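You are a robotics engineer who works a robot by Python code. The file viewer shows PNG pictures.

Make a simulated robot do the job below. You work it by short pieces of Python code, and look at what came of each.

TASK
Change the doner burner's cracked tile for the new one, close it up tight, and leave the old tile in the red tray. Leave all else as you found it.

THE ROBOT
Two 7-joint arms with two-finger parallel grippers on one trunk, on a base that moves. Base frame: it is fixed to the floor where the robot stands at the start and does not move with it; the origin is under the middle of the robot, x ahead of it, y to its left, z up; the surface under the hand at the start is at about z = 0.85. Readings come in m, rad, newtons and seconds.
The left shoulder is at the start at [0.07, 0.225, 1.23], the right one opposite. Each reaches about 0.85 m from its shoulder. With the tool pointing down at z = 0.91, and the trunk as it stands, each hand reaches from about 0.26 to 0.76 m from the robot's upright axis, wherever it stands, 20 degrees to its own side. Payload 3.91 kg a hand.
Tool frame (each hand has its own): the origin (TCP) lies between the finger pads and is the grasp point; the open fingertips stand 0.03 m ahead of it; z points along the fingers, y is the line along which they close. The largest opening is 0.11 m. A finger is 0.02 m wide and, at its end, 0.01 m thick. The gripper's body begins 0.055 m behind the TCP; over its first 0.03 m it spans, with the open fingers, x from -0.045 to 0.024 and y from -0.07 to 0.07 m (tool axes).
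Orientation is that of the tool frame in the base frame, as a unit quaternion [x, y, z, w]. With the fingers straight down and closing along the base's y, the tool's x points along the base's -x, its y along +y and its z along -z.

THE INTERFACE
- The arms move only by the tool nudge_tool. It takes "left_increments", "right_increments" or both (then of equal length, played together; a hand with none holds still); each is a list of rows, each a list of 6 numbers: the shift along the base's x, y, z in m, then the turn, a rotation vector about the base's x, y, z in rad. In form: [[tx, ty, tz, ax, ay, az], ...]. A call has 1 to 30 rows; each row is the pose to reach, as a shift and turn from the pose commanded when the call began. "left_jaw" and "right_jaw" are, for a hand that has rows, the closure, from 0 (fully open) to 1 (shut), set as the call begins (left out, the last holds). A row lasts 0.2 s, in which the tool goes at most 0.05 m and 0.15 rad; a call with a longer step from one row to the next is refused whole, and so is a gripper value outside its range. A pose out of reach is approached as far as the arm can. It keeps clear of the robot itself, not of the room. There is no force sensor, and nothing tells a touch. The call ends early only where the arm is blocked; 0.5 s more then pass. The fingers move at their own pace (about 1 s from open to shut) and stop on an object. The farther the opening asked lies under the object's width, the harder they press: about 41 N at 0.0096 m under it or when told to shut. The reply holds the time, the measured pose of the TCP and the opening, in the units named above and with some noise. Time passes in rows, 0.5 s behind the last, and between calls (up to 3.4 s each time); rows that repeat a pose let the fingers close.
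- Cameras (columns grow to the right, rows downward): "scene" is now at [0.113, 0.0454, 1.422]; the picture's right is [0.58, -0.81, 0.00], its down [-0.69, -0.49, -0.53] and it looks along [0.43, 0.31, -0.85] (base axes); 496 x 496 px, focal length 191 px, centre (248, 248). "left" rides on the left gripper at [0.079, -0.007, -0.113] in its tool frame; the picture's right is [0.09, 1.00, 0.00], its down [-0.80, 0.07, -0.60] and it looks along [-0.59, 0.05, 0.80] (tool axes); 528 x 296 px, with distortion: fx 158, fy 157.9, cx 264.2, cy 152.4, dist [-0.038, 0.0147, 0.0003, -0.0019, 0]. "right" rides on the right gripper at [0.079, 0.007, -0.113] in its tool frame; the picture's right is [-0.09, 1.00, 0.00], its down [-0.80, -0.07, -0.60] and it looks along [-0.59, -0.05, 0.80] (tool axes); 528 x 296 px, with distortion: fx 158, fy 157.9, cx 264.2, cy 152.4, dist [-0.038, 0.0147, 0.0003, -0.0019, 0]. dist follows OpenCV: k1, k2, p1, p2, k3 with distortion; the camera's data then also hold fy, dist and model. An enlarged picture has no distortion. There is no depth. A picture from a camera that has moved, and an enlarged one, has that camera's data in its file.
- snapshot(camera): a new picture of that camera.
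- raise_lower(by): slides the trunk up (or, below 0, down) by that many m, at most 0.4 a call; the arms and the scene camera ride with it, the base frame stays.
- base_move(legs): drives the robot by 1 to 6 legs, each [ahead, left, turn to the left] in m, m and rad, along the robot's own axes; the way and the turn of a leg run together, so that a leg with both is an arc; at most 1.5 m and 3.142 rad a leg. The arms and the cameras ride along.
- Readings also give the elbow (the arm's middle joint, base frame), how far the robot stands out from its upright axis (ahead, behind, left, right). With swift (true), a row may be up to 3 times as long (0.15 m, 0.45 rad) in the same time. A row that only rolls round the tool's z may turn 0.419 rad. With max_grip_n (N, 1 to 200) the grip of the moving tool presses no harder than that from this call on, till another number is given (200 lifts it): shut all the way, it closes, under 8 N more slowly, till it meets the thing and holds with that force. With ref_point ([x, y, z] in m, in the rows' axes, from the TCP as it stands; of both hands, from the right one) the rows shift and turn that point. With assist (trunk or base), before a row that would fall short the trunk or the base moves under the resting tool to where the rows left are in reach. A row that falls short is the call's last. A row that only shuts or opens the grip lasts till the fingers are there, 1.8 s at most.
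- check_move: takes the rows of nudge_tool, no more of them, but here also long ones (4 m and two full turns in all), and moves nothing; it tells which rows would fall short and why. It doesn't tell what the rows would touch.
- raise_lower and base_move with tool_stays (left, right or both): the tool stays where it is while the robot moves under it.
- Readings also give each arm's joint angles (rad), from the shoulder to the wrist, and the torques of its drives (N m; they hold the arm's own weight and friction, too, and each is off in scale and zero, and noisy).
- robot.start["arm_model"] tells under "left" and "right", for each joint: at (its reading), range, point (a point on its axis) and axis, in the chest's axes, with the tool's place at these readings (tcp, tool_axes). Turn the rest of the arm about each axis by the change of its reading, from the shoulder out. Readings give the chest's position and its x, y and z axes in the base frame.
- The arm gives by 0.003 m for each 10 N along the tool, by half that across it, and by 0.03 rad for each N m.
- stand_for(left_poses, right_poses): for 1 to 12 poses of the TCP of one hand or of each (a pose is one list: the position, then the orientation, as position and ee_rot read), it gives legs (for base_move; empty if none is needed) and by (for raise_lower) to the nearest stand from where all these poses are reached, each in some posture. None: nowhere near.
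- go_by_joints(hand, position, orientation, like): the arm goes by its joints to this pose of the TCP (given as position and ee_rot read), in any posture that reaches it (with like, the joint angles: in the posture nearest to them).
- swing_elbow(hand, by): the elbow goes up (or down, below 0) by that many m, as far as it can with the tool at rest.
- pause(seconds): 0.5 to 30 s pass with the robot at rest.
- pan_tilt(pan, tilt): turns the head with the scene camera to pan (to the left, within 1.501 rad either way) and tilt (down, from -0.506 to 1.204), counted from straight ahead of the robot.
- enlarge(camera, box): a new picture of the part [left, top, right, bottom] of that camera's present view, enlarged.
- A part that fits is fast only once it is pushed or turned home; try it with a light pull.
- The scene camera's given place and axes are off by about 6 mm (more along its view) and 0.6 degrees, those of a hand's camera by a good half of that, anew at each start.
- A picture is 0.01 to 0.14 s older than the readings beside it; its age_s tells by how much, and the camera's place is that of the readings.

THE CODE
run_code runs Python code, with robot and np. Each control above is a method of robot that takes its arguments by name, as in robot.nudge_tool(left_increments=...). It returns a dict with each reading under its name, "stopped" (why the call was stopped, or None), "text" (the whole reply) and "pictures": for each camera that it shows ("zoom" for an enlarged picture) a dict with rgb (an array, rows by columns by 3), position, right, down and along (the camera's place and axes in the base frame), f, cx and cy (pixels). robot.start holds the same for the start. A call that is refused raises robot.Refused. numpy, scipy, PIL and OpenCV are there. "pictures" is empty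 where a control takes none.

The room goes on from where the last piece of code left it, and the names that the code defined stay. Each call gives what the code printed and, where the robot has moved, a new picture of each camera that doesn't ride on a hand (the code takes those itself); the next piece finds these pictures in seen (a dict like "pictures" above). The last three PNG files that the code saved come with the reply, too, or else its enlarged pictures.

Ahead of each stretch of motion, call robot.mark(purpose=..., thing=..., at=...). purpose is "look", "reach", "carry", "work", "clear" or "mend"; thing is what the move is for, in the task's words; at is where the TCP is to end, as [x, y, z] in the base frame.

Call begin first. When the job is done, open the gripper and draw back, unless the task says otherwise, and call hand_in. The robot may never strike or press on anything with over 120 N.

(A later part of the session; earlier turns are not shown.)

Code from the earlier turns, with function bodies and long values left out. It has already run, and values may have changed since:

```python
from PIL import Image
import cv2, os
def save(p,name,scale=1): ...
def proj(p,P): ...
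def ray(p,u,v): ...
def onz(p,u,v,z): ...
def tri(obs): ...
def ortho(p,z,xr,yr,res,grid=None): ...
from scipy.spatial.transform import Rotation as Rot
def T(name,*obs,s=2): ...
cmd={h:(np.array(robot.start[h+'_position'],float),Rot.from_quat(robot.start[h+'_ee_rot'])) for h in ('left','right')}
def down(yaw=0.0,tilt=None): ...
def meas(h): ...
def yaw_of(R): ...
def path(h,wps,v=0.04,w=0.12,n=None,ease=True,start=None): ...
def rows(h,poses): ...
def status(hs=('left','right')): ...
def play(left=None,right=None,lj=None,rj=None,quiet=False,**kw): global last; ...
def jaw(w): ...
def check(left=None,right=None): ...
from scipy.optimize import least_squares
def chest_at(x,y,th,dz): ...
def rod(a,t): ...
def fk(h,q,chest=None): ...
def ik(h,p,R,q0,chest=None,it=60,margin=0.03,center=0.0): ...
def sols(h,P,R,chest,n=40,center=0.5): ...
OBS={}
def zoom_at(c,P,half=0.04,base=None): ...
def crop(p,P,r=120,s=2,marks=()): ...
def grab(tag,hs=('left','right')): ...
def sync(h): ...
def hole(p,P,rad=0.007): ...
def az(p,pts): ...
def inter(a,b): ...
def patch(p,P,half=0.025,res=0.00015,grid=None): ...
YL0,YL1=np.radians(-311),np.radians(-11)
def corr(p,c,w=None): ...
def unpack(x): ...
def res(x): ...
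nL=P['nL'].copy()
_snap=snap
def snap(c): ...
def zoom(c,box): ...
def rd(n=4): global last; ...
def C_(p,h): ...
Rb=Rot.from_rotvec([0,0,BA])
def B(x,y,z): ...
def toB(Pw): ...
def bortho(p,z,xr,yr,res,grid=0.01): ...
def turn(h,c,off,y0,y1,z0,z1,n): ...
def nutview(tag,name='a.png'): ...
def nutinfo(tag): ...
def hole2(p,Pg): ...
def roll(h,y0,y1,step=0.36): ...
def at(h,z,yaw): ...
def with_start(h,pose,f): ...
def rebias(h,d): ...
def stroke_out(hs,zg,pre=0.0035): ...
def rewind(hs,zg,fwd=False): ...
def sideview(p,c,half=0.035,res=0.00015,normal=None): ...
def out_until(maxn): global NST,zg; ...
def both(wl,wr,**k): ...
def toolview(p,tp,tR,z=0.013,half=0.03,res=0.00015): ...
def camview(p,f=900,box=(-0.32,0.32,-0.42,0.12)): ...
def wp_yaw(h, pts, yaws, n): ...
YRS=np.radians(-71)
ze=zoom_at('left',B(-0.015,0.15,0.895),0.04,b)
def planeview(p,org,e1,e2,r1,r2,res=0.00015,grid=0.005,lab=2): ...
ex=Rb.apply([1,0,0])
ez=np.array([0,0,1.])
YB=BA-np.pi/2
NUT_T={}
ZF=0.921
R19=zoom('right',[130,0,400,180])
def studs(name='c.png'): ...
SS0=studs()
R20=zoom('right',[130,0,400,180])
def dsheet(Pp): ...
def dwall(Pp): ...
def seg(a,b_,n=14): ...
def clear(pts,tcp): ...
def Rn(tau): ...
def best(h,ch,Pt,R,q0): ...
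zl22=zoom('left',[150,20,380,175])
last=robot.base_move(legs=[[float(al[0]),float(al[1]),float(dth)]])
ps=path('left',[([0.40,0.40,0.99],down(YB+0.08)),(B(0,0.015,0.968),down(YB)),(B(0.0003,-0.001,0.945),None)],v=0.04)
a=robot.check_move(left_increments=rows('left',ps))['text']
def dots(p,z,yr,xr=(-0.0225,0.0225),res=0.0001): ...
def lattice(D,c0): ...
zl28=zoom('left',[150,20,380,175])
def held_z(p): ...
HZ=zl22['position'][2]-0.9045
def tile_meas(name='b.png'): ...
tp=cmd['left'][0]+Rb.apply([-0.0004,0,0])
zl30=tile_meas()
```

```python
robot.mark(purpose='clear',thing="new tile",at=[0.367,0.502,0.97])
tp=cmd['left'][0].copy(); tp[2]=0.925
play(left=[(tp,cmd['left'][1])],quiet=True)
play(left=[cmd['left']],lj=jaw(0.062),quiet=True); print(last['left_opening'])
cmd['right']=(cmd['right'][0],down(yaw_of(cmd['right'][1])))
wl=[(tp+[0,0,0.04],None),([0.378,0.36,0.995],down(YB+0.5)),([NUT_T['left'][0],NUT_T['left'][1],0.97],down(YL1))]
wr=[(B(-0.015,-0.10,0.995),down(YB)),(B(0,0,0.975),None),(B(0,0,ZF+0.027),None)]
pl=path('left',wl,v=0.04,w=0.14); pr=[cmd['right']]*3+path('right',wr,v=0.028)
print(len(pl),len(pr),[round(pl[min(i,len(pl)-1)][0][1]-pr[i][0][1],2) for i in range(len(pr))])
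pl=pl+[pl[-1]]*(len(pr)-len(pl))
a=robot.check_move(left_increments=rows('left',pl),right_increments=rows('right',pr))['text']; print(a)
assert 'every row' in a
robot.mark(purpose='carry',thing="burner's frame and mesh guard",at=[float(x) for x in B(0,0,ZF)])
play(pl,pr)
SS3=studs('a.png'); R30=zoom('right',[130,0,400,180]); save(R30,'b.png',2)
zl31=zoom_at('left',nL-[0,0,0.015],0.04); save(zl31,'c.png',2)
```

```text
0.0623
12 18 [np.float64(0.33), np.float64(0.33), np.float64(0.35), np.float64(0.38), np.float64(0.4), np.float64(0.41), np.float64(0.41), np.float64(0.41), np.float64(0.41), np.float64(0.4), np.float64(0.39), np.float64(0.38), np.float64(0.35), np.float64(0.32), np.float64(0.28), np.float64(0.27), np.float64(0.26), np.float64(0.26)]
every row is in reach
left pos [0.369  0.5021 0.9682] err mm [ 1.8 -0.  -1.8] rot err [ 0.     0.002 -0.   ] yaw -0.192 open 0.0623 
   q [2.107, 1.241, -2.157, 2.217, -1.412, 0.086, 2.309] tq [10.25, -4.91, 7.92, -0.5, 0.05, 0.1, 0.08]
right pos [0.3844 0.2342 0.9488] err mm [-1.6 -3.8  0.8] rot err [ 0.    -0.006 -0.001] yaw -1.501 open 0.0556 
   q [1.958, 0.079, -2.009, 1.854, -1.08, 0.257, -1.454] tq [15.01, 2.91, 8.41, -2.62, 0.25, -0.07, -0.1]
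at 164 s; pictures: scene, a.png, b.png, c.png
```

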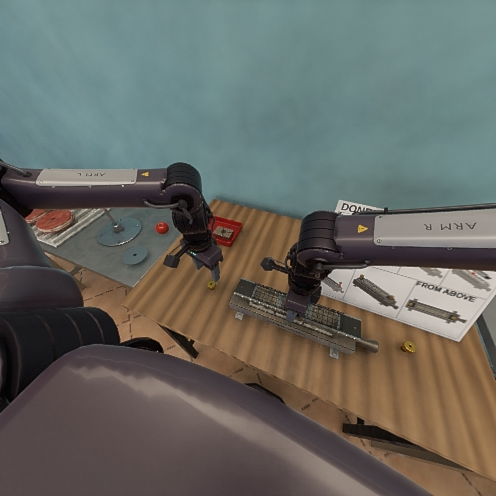

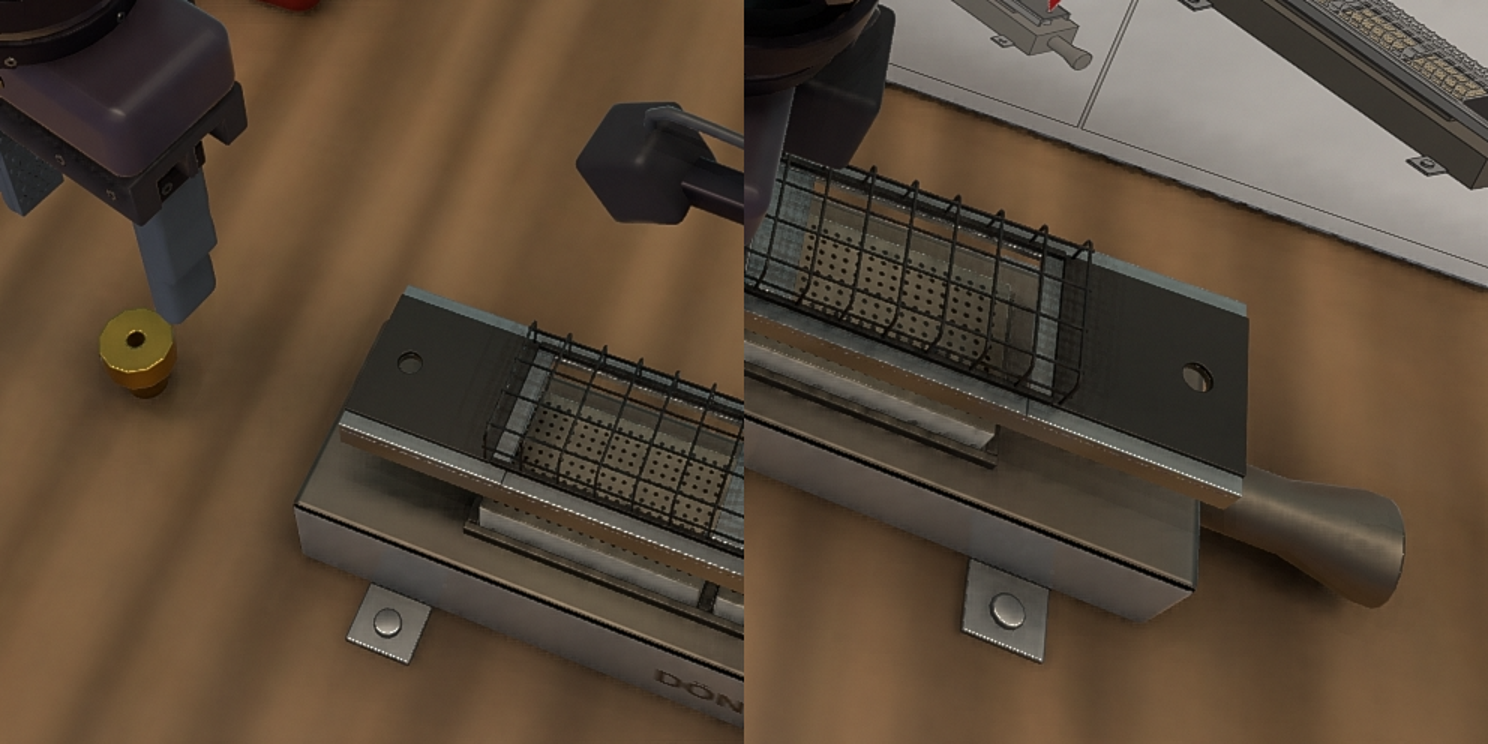

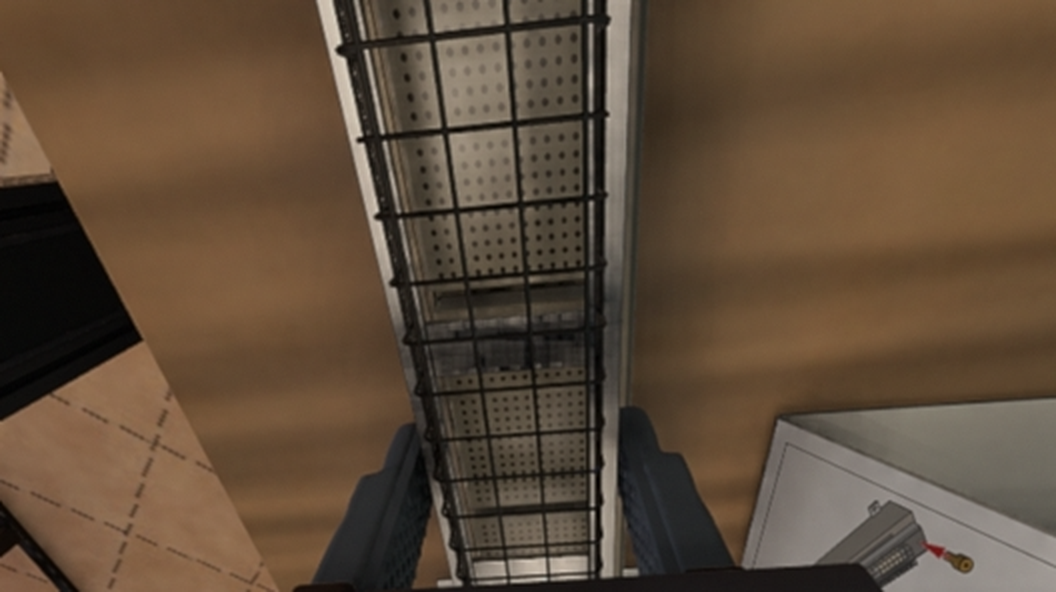

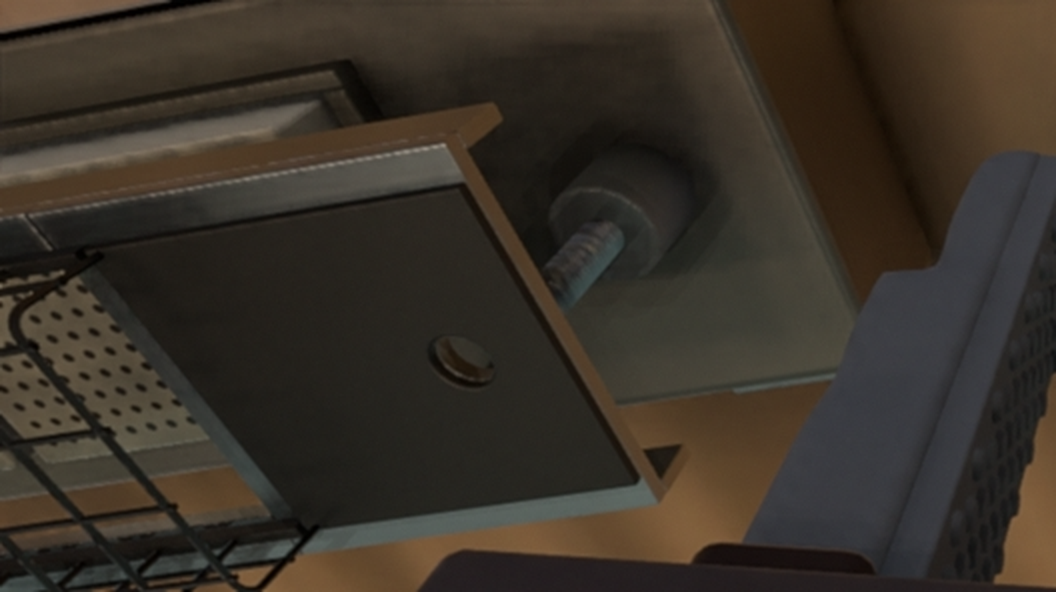

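```python
def lat2(D,c0):
    x=np.array([c0[0],c0[1],0,0.00358,0.003665])
    for it in range(8):
        Rr=np.array([[np.cos(x[2]),-np.sin(x[2])],[np.sin(x[2]),np.cos(x[2])]]); l=(D-x[:2])@Rr
        ij=np.stack([np.round(l[:,0]/x[3]-0.5)+0.5,np.round(l[:,1]/x[4])],1)
        e=np.linalg.norm(l-ij*x[3:],axis=1); okk=e<(0.0015 if it<3 else 0.0004)
        def f(x):
            Rr=np.array([[np.cos(x[2]),-np.sin(x[2])],[np.sin(x[2]),np.cos(x[2])]]); return (((ij*x[3:])@Rr.T+x[:2]-D)[okk]).ravel()*1000
        r=least_squares(f,x,loss='soft_l1',f_scale=0.1,x_scale=[1e-3,1e-3,1e-2,1e-4,1e-4]); x=r.x
    print('   ctr mm %.2f %.2f ang %.4f pitch %.3f %.3f n %d i %s j %s rms %.2f'%(x[0]*1e3,x[1]*1e3,x[2],x[3]*1e3,x[4]*1e3,okk.sum(),(ij[okk,0].min(),ij[okk,0].max()),(ij[okk,1].min(),ij[okk,1].max()),np.sqrt(np.mean(r.fun**2))))
    return x
Image.fromarray(np.vstack([bortho(p,0.9045,(-0.03,0.03),(-0.05,0.11),0.00015) for p in (R19,R20,R30)])).save('a.png')
def nbfit(p,c0):
    D=dots(p,0.9045,(0.044,0.1),(-0.025,0.025)); best_=None
    for dx in np.arange(-0.0017,0.0018,0.0004):
        for dy in np.arange(-0.0017,0.0018,0.0004):
            l=D-np.array(c0)-[dx,dy]; s=np.cos(2*np.pi*(l[:,0]/0.00358-0.5)).sum()+np.cos(2*np.pi*l[:,1]/0.003665).sum()
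            if best_ is None or s>best_[0]: best_=(s,dx,dy)
    return lat2(D,np.array(c0)+best_[1:])
x19=nbfit(R19,(0,0.080)); x20=nbfit(R20,(0,0.080)); x30=nbfit(R30,(0,0.080))
```

```text
ctr mm -0.82 80.65 ang -0.0004 pitch 3.565 3.648 n 69 i (np.float64(-4.5), np.float64(4.5)) j (np.float64(-8.0), np.float64(4.0)) rms 0.05
   ctr mm -0.94 80.65 ang 0.0018 pitch 3.569 3.655 n 70 i (np.float64(-4.5), np.float64(4.5)) j (np.float64(-9.0), np.float64(4.0)) rms 0.06
   ctr mm -0.32 79.88 ang 0.0023 pitch 3.585 3.660 n 100 i (np.float64(-5.5), np.float64(5.5)) j (np.float64(-8.0), np.float64(4.0)) rms 0.04
at 164 s; pictures: a.png
```

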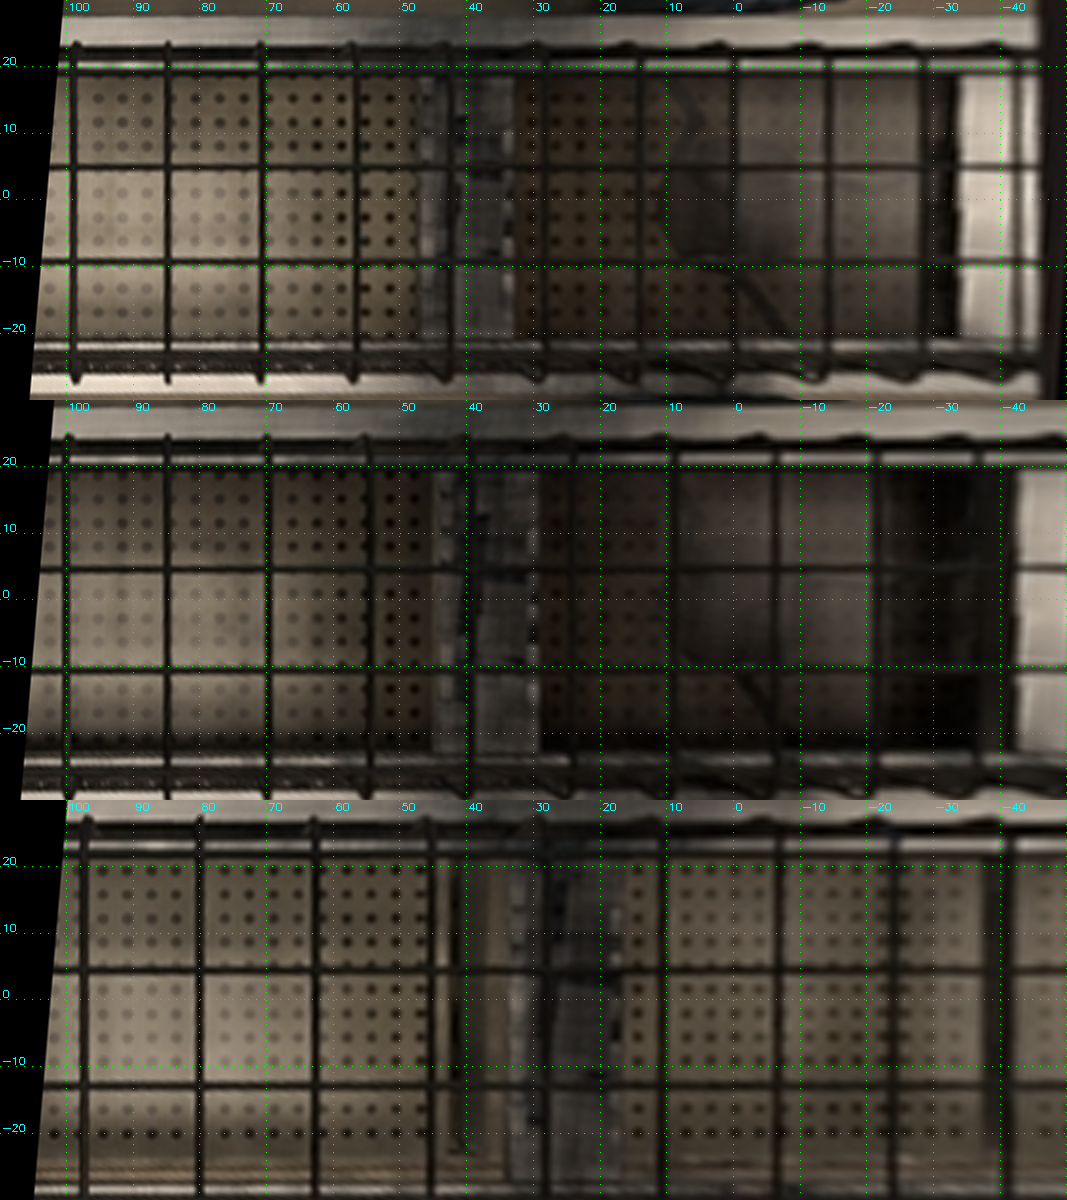

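```python
def camM(p): return np.stack([p['right'],p['down'],p['along']],1)
def stud_in(x,s):
    Rr=np.array([[np.cos(x[2]),-np.sin(x[2])],[np.sin(x[2]),np.cos(x[2])]]); return x[:2]+Rr@np.array([0,s*0.1553-0.080])
HC={s:camM(R19).T@(B(*stud_in(x19,s),0.909)-R19['position']) for s in (1,-1)}
def hole_off(p,x):
    out={}
    for s in (1,-1):
        w=toB(p['position']+camM(p)@HC[s]); out[s]=np.array([*(w[:2]-stud_in(x,s)),w[2]]); print('hole',s,'offset mm',np.round(out[s][:2]*1000,2),'z',round(w[2],4))
    return out
hole_off(R20,x20); o30=hole_off(R30,x30)
```

```text
hole 1 offset mm [-0.01 -0.01] z 0.9185
hole -1 offset mm [-0.3  -0.03] z 0.9182
hole 1 offset mm [-0.51 -4.01] z 0.9379
hole -1 offset mm [-1.5  -4.01] z 0.9373
at 164 s; pictures: none, as the robot has not moved
```

```python
def shiftR(d,dyaw=0,v=0.004):
    p=cmd['right'][0]+Rb.apply(d); R=Rot.from_rotvec([0,0,dyaw])*cmd['right'][1]
    return play(right=path('right',[(p,R)],v=v))
shiftR([0.001,0.004,-0.007],0.003)
R31=zoom('right',[130,0,400,180]); x31=nbfit(R31,(0,0.080)); o31=hole_off(R31,x31)
SS4=studs('a.png'); zl32=zoom_at('left',nL-[0,0,0.015],0.04); save(zl32,'c.png',2)
```

```text
right pos [0.3865 0.2397 0.9435] err mm [-0.2 -2.4  2.5] rot err [-0.004 -0.002  0.003] yaw -1.494 open 0.0556 
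   q [1.946, 0.059, -2.018, 1.829, -1.073, 0.253, -1.466] tq [15.32, 2.88, 8.63, -2.97, 0.16, 0.01, -0.16]
   ctr mm -1.19 79.27 ang 0.0014 pitch 3.599 3.680 n 111 i (np.float64(-5.5), np.float64(5.5)) j (np.float64(-9.0), np.float64(5.0)) rms 0.04
hole 1 offset mm [0.79 0.3 ] z 0.932
hole -1 offset mm [2.28 0.29] z 0.9323
at 165 s; pictures: scene, a.png, c.png
```

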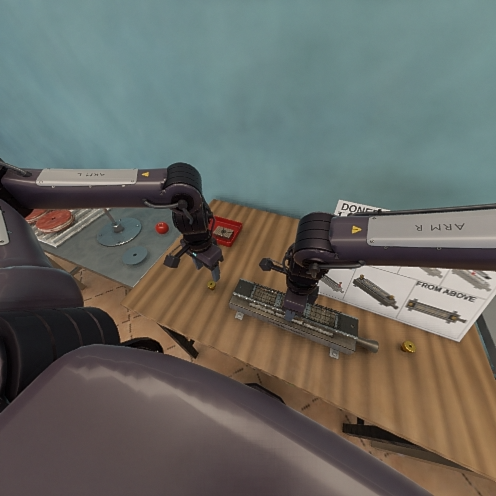

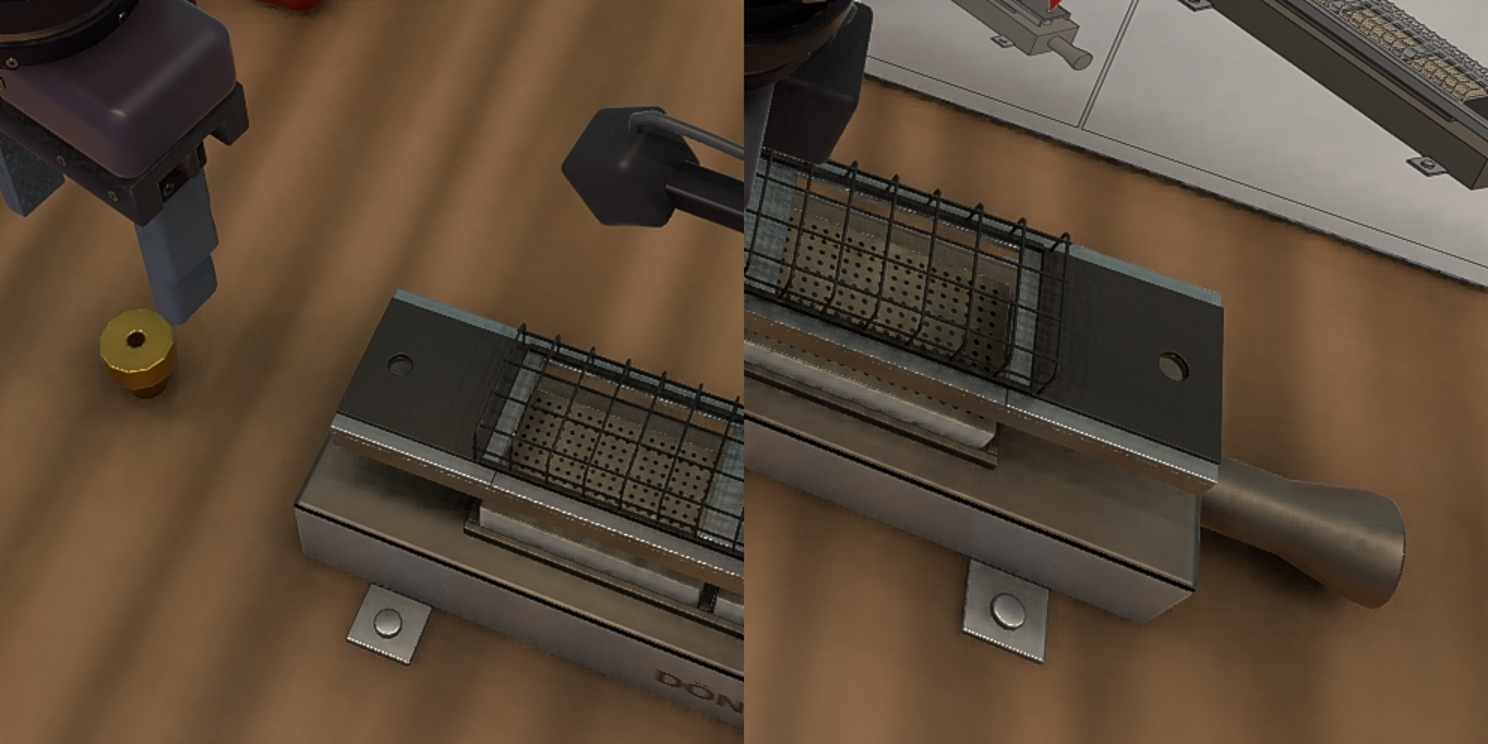

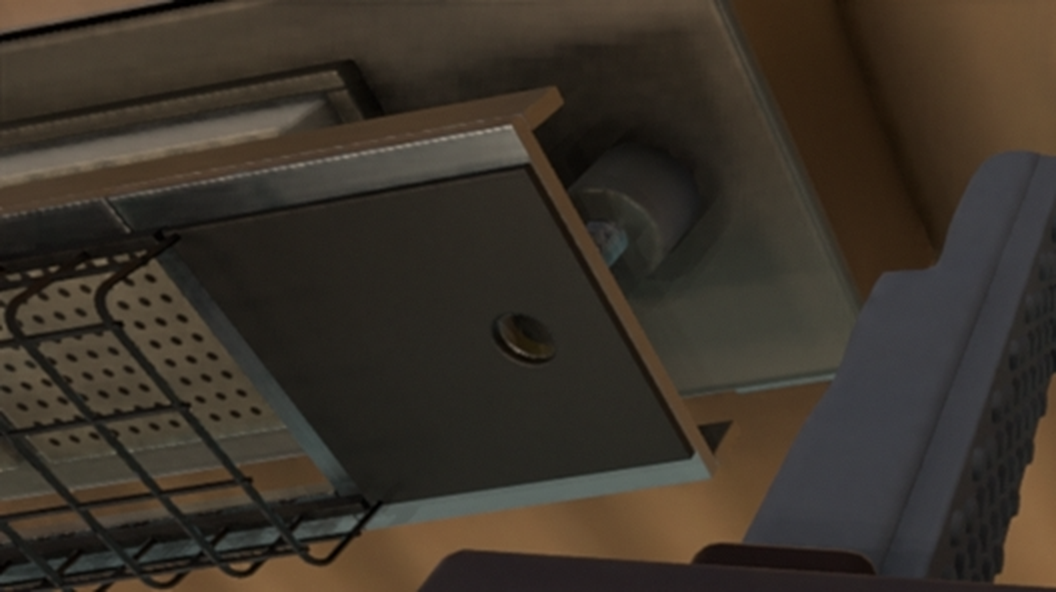

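```python
shiftR([-0.0014,-0.0003,-0.002],-0.004)
R32=zoom('right',[130,0,400,180]); x32=nbfit(R32,(0,0.080)); o32=hole_off(R32,x32)
SS5=studs('a.png'); zl33=zoom_at('left',nL-[0,0,0.015],0.04); save(zl33,'c.png',2)
```

```text
right pos [0.3855 0.2384 0.9407] err mm [ 0.2 -3.3  1.7] rot err [-0.004  0.001 -0.002] yaw -1.503 open 0.0556 
   q [1.939, 0.059, -2.019, 1.831, -1.073, 0.248, -1.456] tq [14.5, 2.46, 8.65, -2.5, 0.08, 0.03, -0.1]
   ctr mm -0.61 79.03 ang 0.0004 pitch 3.550 3.625 n 92 i (np.float64(-5.5), np.float64(5.5)) j (np.float64(-9.0), np.float64(5.0)) rms 0.05
hole 1 offset mm [0.41 0.12] z 0.9277
hole -1 offset mm [-0.73  0.12] z 0.928
at 165 s; pictures: scene, a.png, c.png
```

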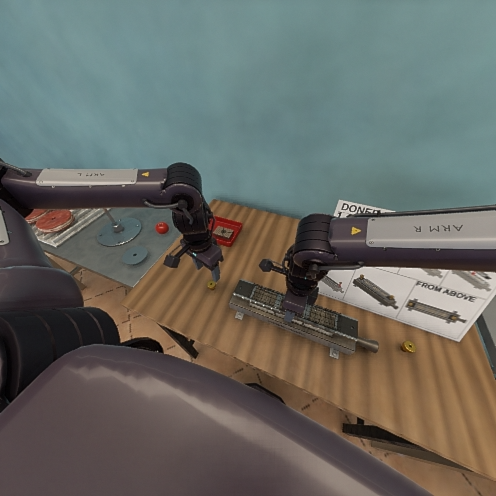

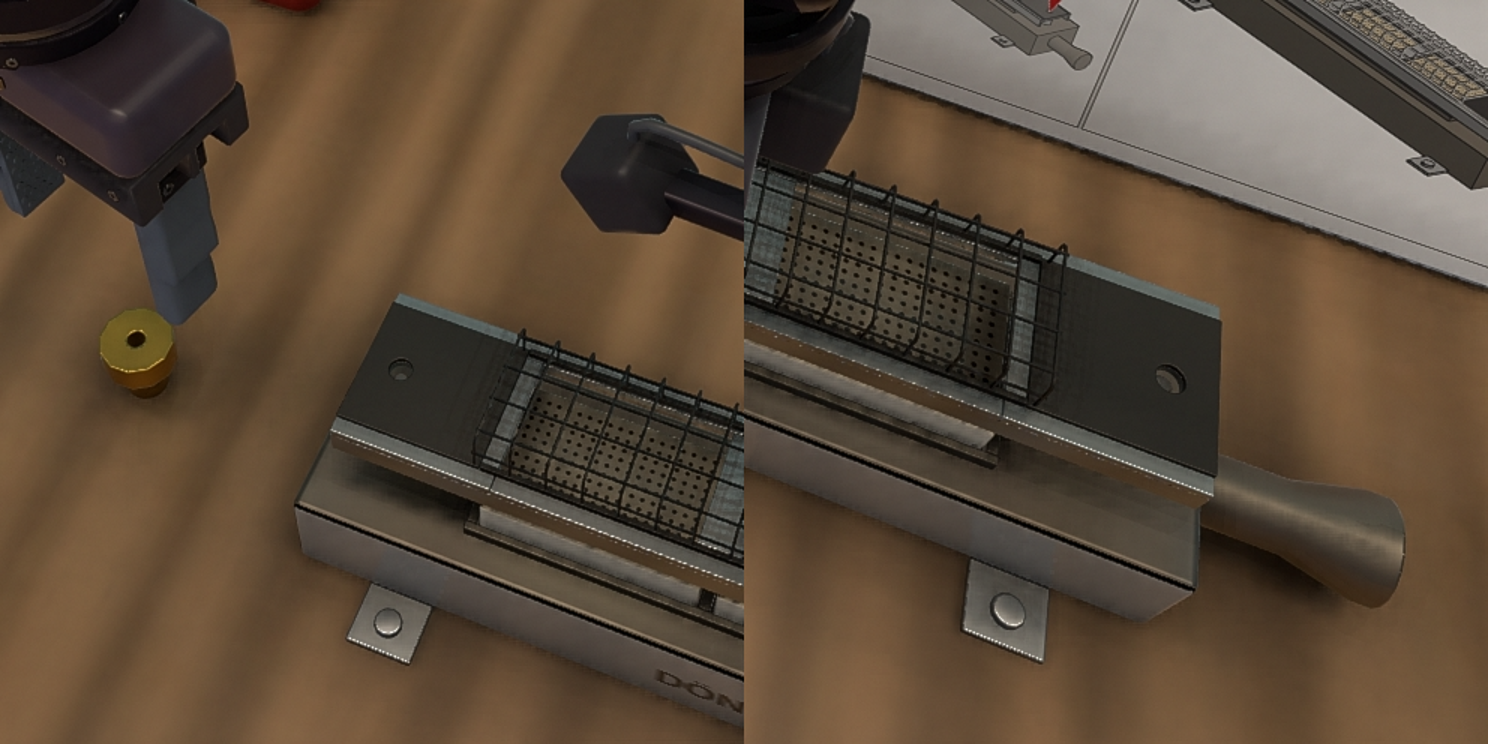

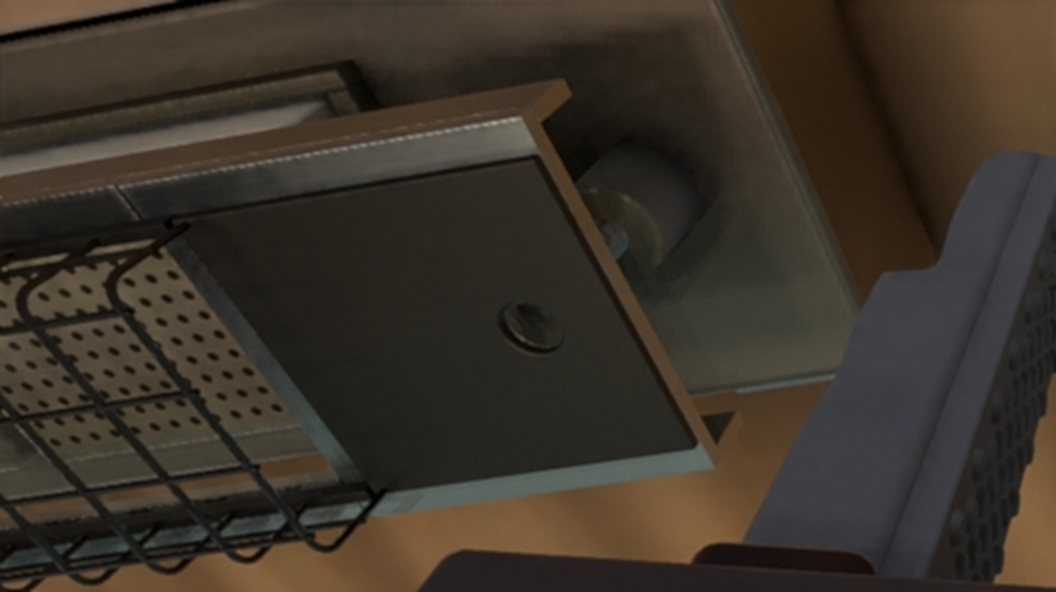

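```python
robot.mark(purpose='work',thing="burner's frame and mesh guard",at=[float(x) for x in B(0,0,ZF)])
shiftR([0.0001,0,-0.008],0.001,v=0.002)
SS6=studs('a.png'); R33=zoom('right',[130,0,400,180]); save(R33,'b.png',2); zl34=zoom_at('left',nL-[0,0,0.015],0.04); save(zl34,'c.png',2)
```

```text
right pos [0.3851 0.2392 0.9319] err mm [-0.3 -2.5  0.9] rot err [-0.004  0.001 -0.003] yaw -1.503 open 0.0556 
   q [1.923, 0.052, -2.032, 1.824, -1.065, 0.232, -1.457] tq [14.51, 2.19, 8.39, -2.73, 0.15, 0.06, -0.14]
at 167 s; pictures: scene, a.png, b.png, c.png
```

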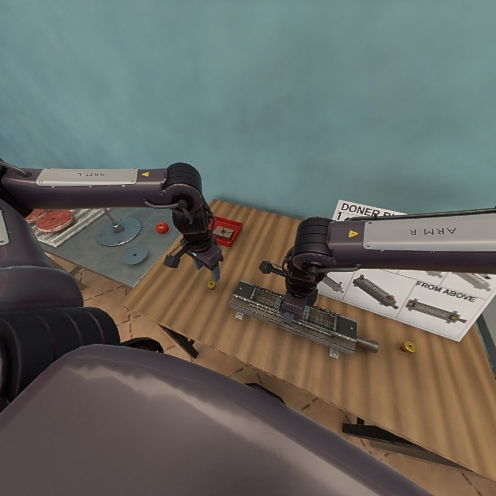

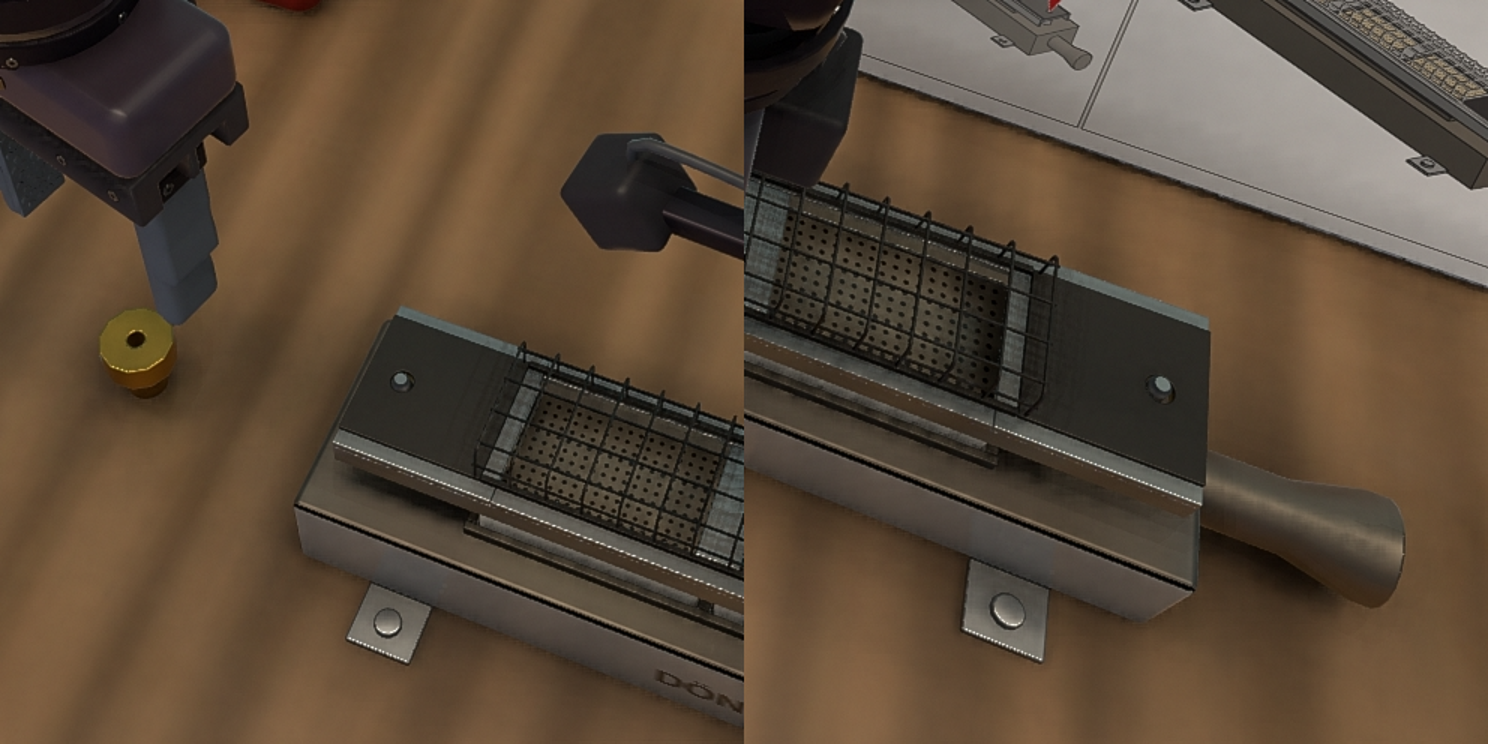

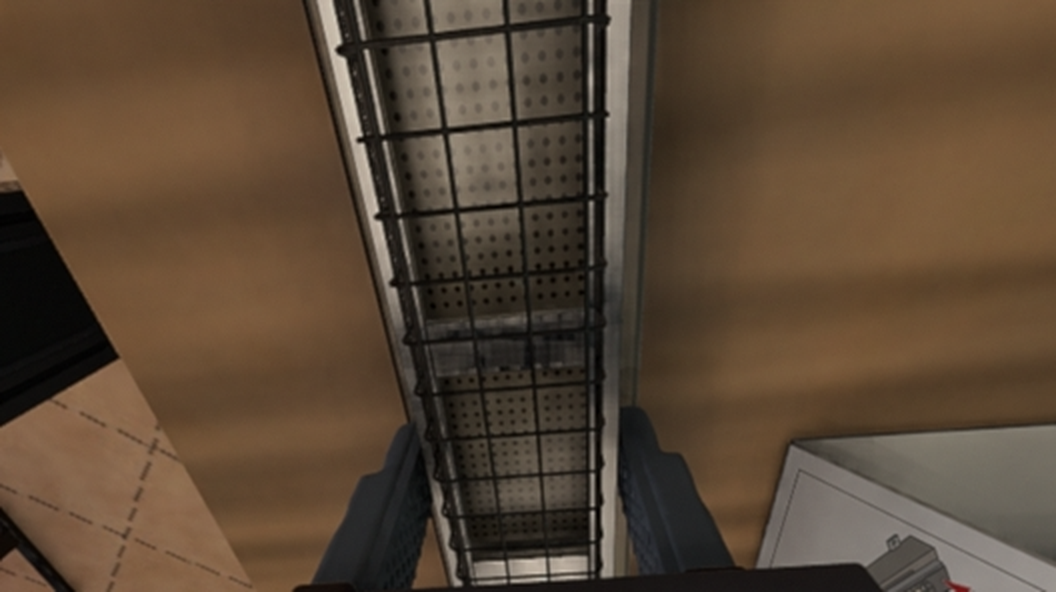

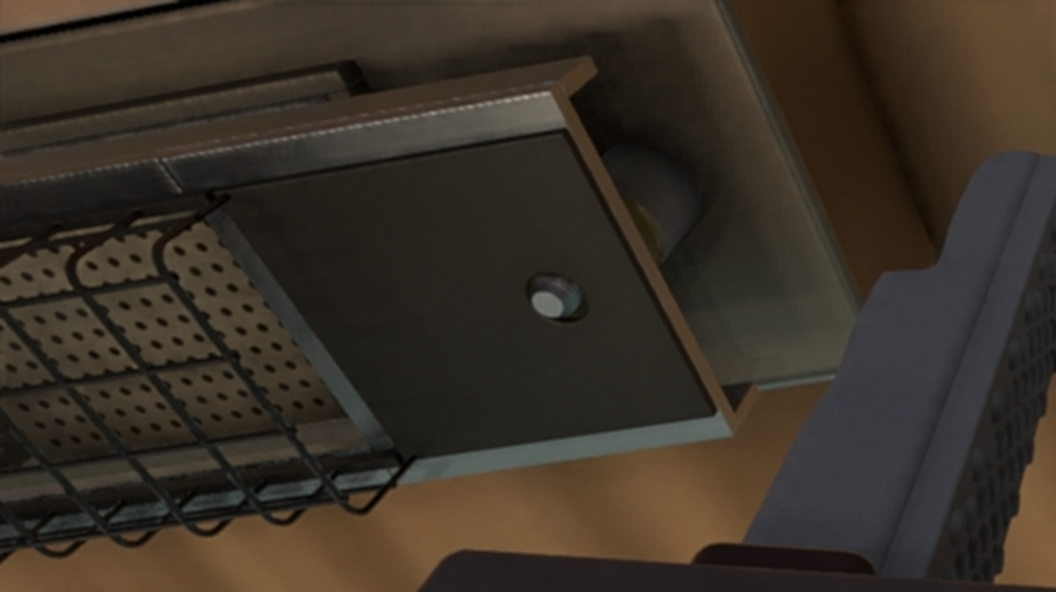

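```python
shiftR([0.0002,0,-0.0135],0,v=0.003)
SS7=studs('a.png'); R34=zoom('right',[130,0,400,180]); x34=nbfit(R34,(0,0.080)); hole_off(R34,x34)
zl35=zoom_at('left',B(-0.015,0.15,0.895),0.04)
i1=planeview(zl35,B(0,0.168,0),ex,ez,(-0.045,0.045),(0.87,0.93)); i0=planeview(ze,B(0,0.168,0),ex,ez,(-0.045,0.045),(0.87,0.93))
Image.fromarray(np.hstack([i0[:400],i1[:400]])).save('b.png')
Image.fromarray(np.hstack([SS0[0]['rgb'],SS0[1]['rgb']])).resize((1488,744)).save('c.png')
```

```text
right pos [0.3853 0.2386 0.9199] err mm [-0.3 -3.1  2.4] rot err [-0.004  0.001 -0.001] yaw -1.501 open 0.0556 
   q [1.899, 0.044, -2.049, 1.808, -1.051, 0.215, -1.466] tq [13.42, 3.02, 7.59, -2.67, 0.19, -0.44, -0.19]
   ctr mm -1.69 79.64 ang 0.0010 pitch 3.550 3.634 n 68 i (np.float64(-4.5), np.float64(4.5)) j (np.float64(-8.0), np.float64(4.0)) rms 0.05
hole 1 offset mm [ 0.32 -0.09] z 0.9085
hole -1 offset mm [-0.51 -0.11] z 0.9084
at 168 s; pictures: scene, a.png, b.png, c.png
```

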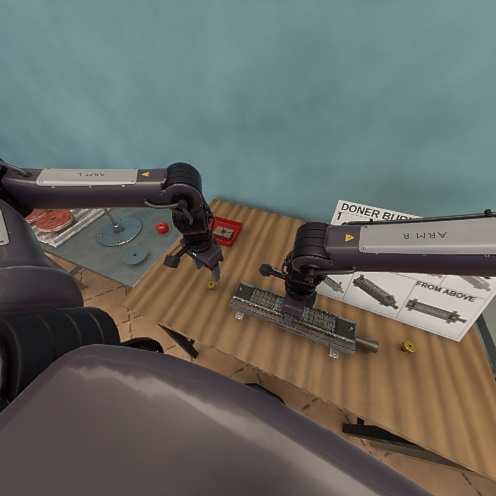

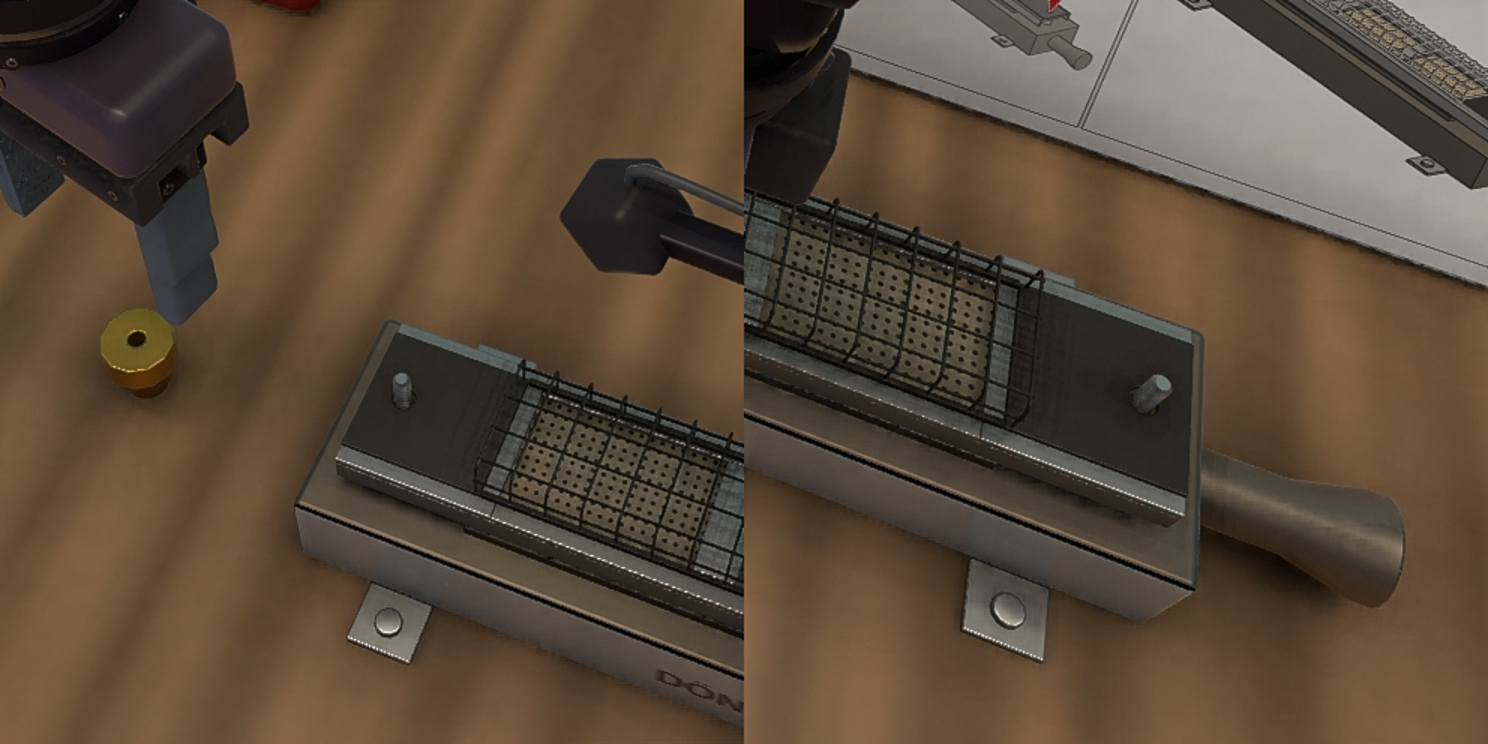

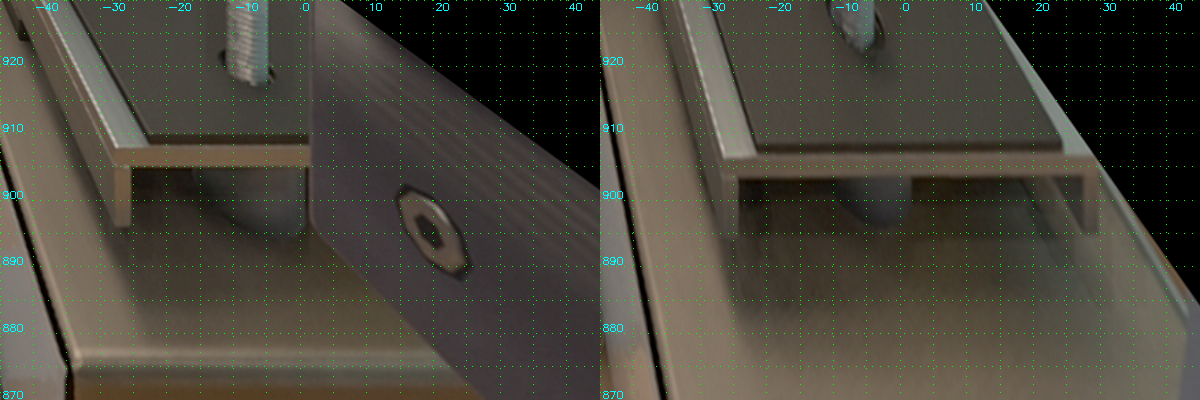

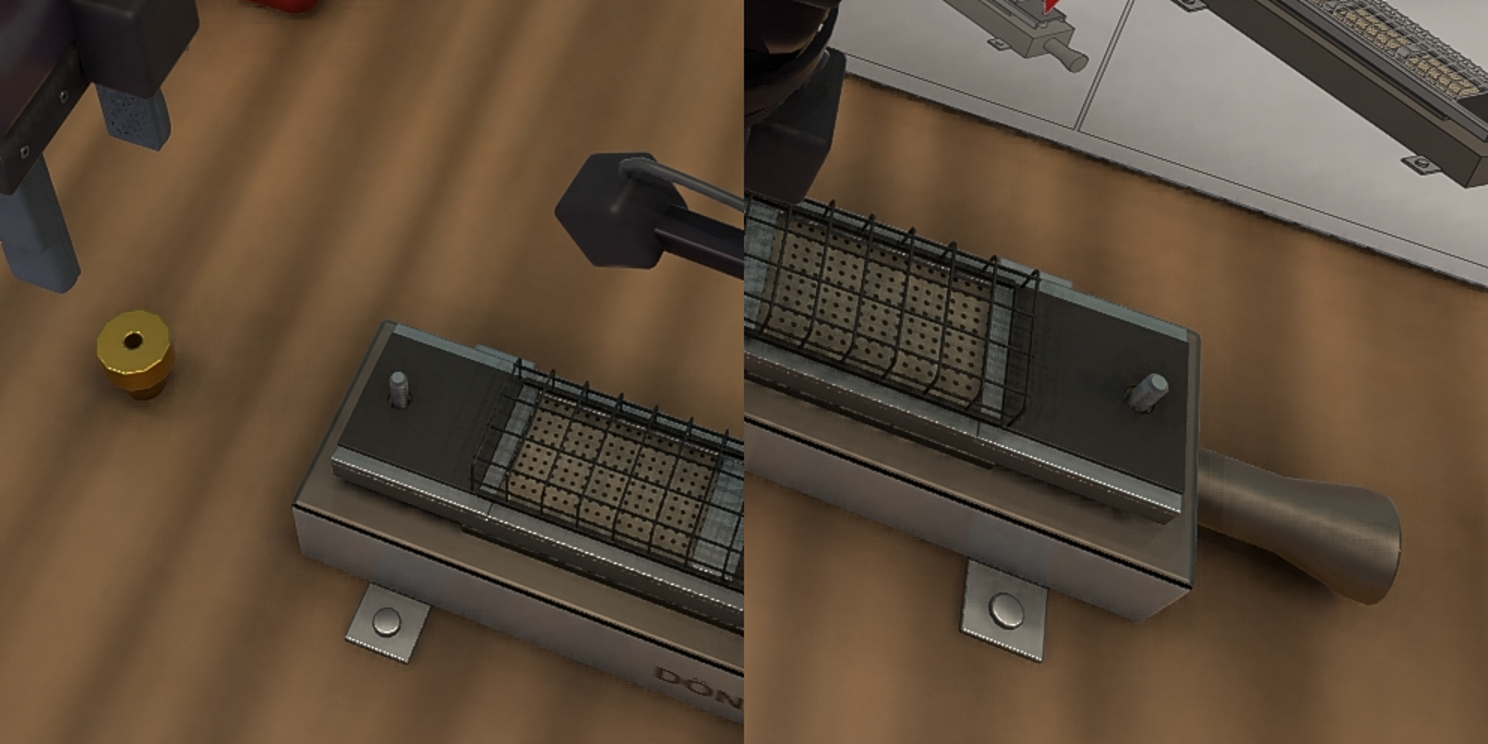

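```python
robot.mark(purpose='clear',thing="burner's frame and mesh guard",at=[float(x) for x in B(0,0,0.975)])
rebias('right',[-0.0002,-0.0029,0.001])
play(right=[cmd['right']],rj=jaw(0.072),quiet=True); print(last['right_opening'])
robot.mark(purpose='reach',thing="burner's thumb nuts",at=[float(NUT_T['right'][0]),float(NUT_T['right'][1]),0.8895])
p0=cmd['right'][0]
wr=[([p0[0],p0[1],0.965],None),([0.41,0.06,0.985],down(YB+0.15)),([NUT_T['right'][0],NUT_T['right'][1]+0.01,0.955],down(YRS)),([NUT_T['right'][0],NUT_T['right'][1],0.925],None)]
wl=[([NUT_T['left'][0],NUT_T['left'][1],0.925],down(YL1))]
pr=path('right',wr,v=0.04); pl=path('left',wl,v=0.04,n=len(pr))
a=robot.check_move(left_increments=rows('left',pl),right_increments=rows('right',pr))['text']; print(a)
assert 'every row' in a
play(pl,pr,lj=jaw(0.046),max_grip_n=200)
def nut_on_table(tag,n=3):
    out={}
    for h in ('left','right'):
        acc=[]
        for i in range(n):
            p=zoom_at(h,NUT_T[h],0.035); uv=hole2(p,NUT_T[h]); acc.append(onz(p,*uv,0.880))
        OBS[tag,h,'nut']=p; out[h]=np.mean(acc,0); print(h,out[h],np.std(acc,0))
    Image.fromarray(np.hstack([OBS[tag,h,'nut']['rgb'] for h in ('left','right')])).resize((1584,444)).save('a.png'); return out
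NT=nut_on_table('pk')
save(zoom_at('scene',B(0,0,0.9),0.22),'b.png',2)
```

```text
0.0716
every row is in reach
left pos [0.3697 0.5007 0.9243] err mm [ 2.5 -1.4 -0.7] rot err [ 0.     0.002 -0.   ] yaw -0.192 open 0.0462 
   q [2.03, 1.211, -2.253, 2.175, -1.278, -0.01, 2.283] tq [11.87, -3.95, 7.37, -0.29, 0.05, 0.07, 0.13]
right pos [ 0.4396 -0.0721  0.925 ] err mm [1.  1.3 0. ] rot err [-0.     0.003 -0.001] yaw -1.240 open 0.0717 
   q [2.021, 0.962, -2.281, 1.951, -1.171, 0.113, -2.546] tq [12.2, -3.41, 7.88, -1.17, 0.21, -0.1, -0.07]
left [0.3677 0.5018 0.88  ] [0. 0. 0.]
right [ 0.4399 -0.0742  0.88  ] [0. 0. 0.]
at 173 s; pictures: scene, a.png, b.png
```

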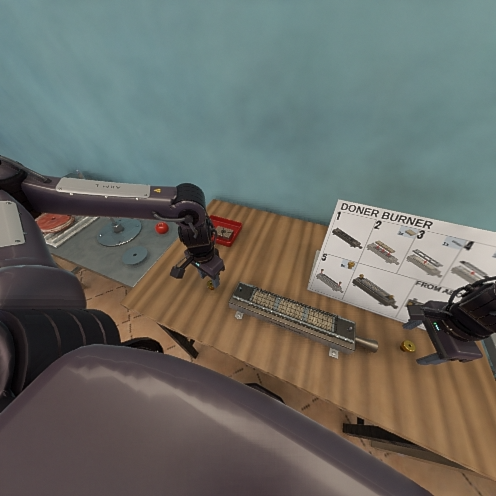

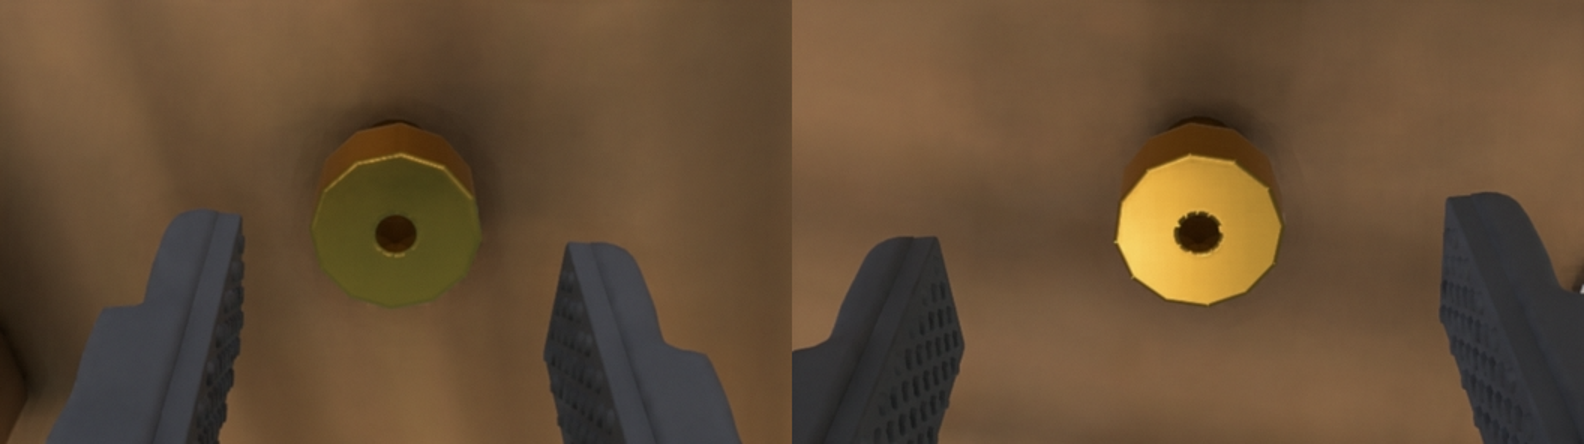

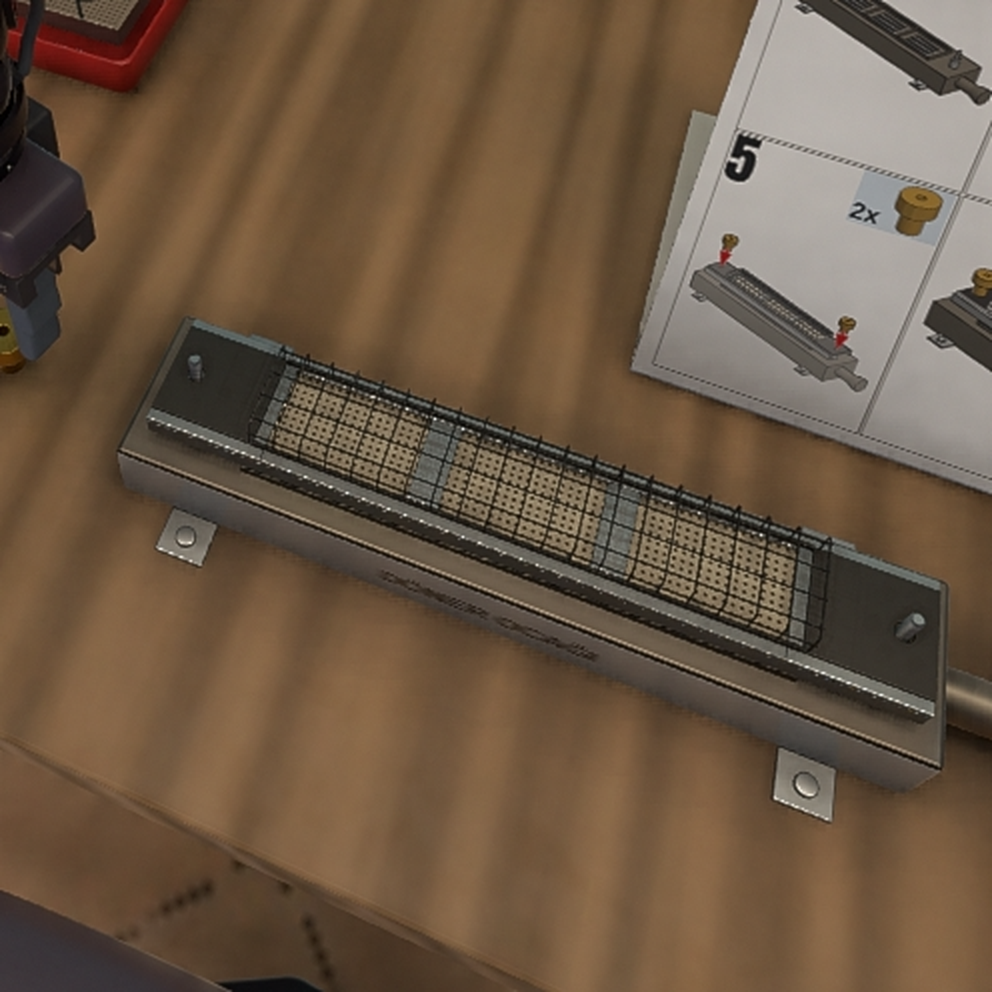

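```python
def nominal_cam(h):
    s=-1 if h=='left' else 1
    # exact mount from the start pictures' numbers
    return np.array([0.079,0.007*s,-0.113])
for h in ('left','right'):
    p=_snap(h); tp,tR=meas(h); print(h,tR.inv().apply(p['position']-tp)); print(tR.inv().as_matrix()@camM(p))
```

```text
left [ 0.0783 -0.006  -0.1125]
[[ 0.0874 -0.8011 -0.5921]
 [ 0.9962  0.0695  0.053 ]
 [-0.0014 -0.5944  0.8041]]
right [ 0.0774  0.0064 -0.1147]
[[-0.0893 -0.8014 -0.5916]
 [ 0.9959 -0.0726 -0.0521]
 [-0.0012 -0.5938  0.8046]]
at 173 s; pictures: none, as the robot has not moved
```

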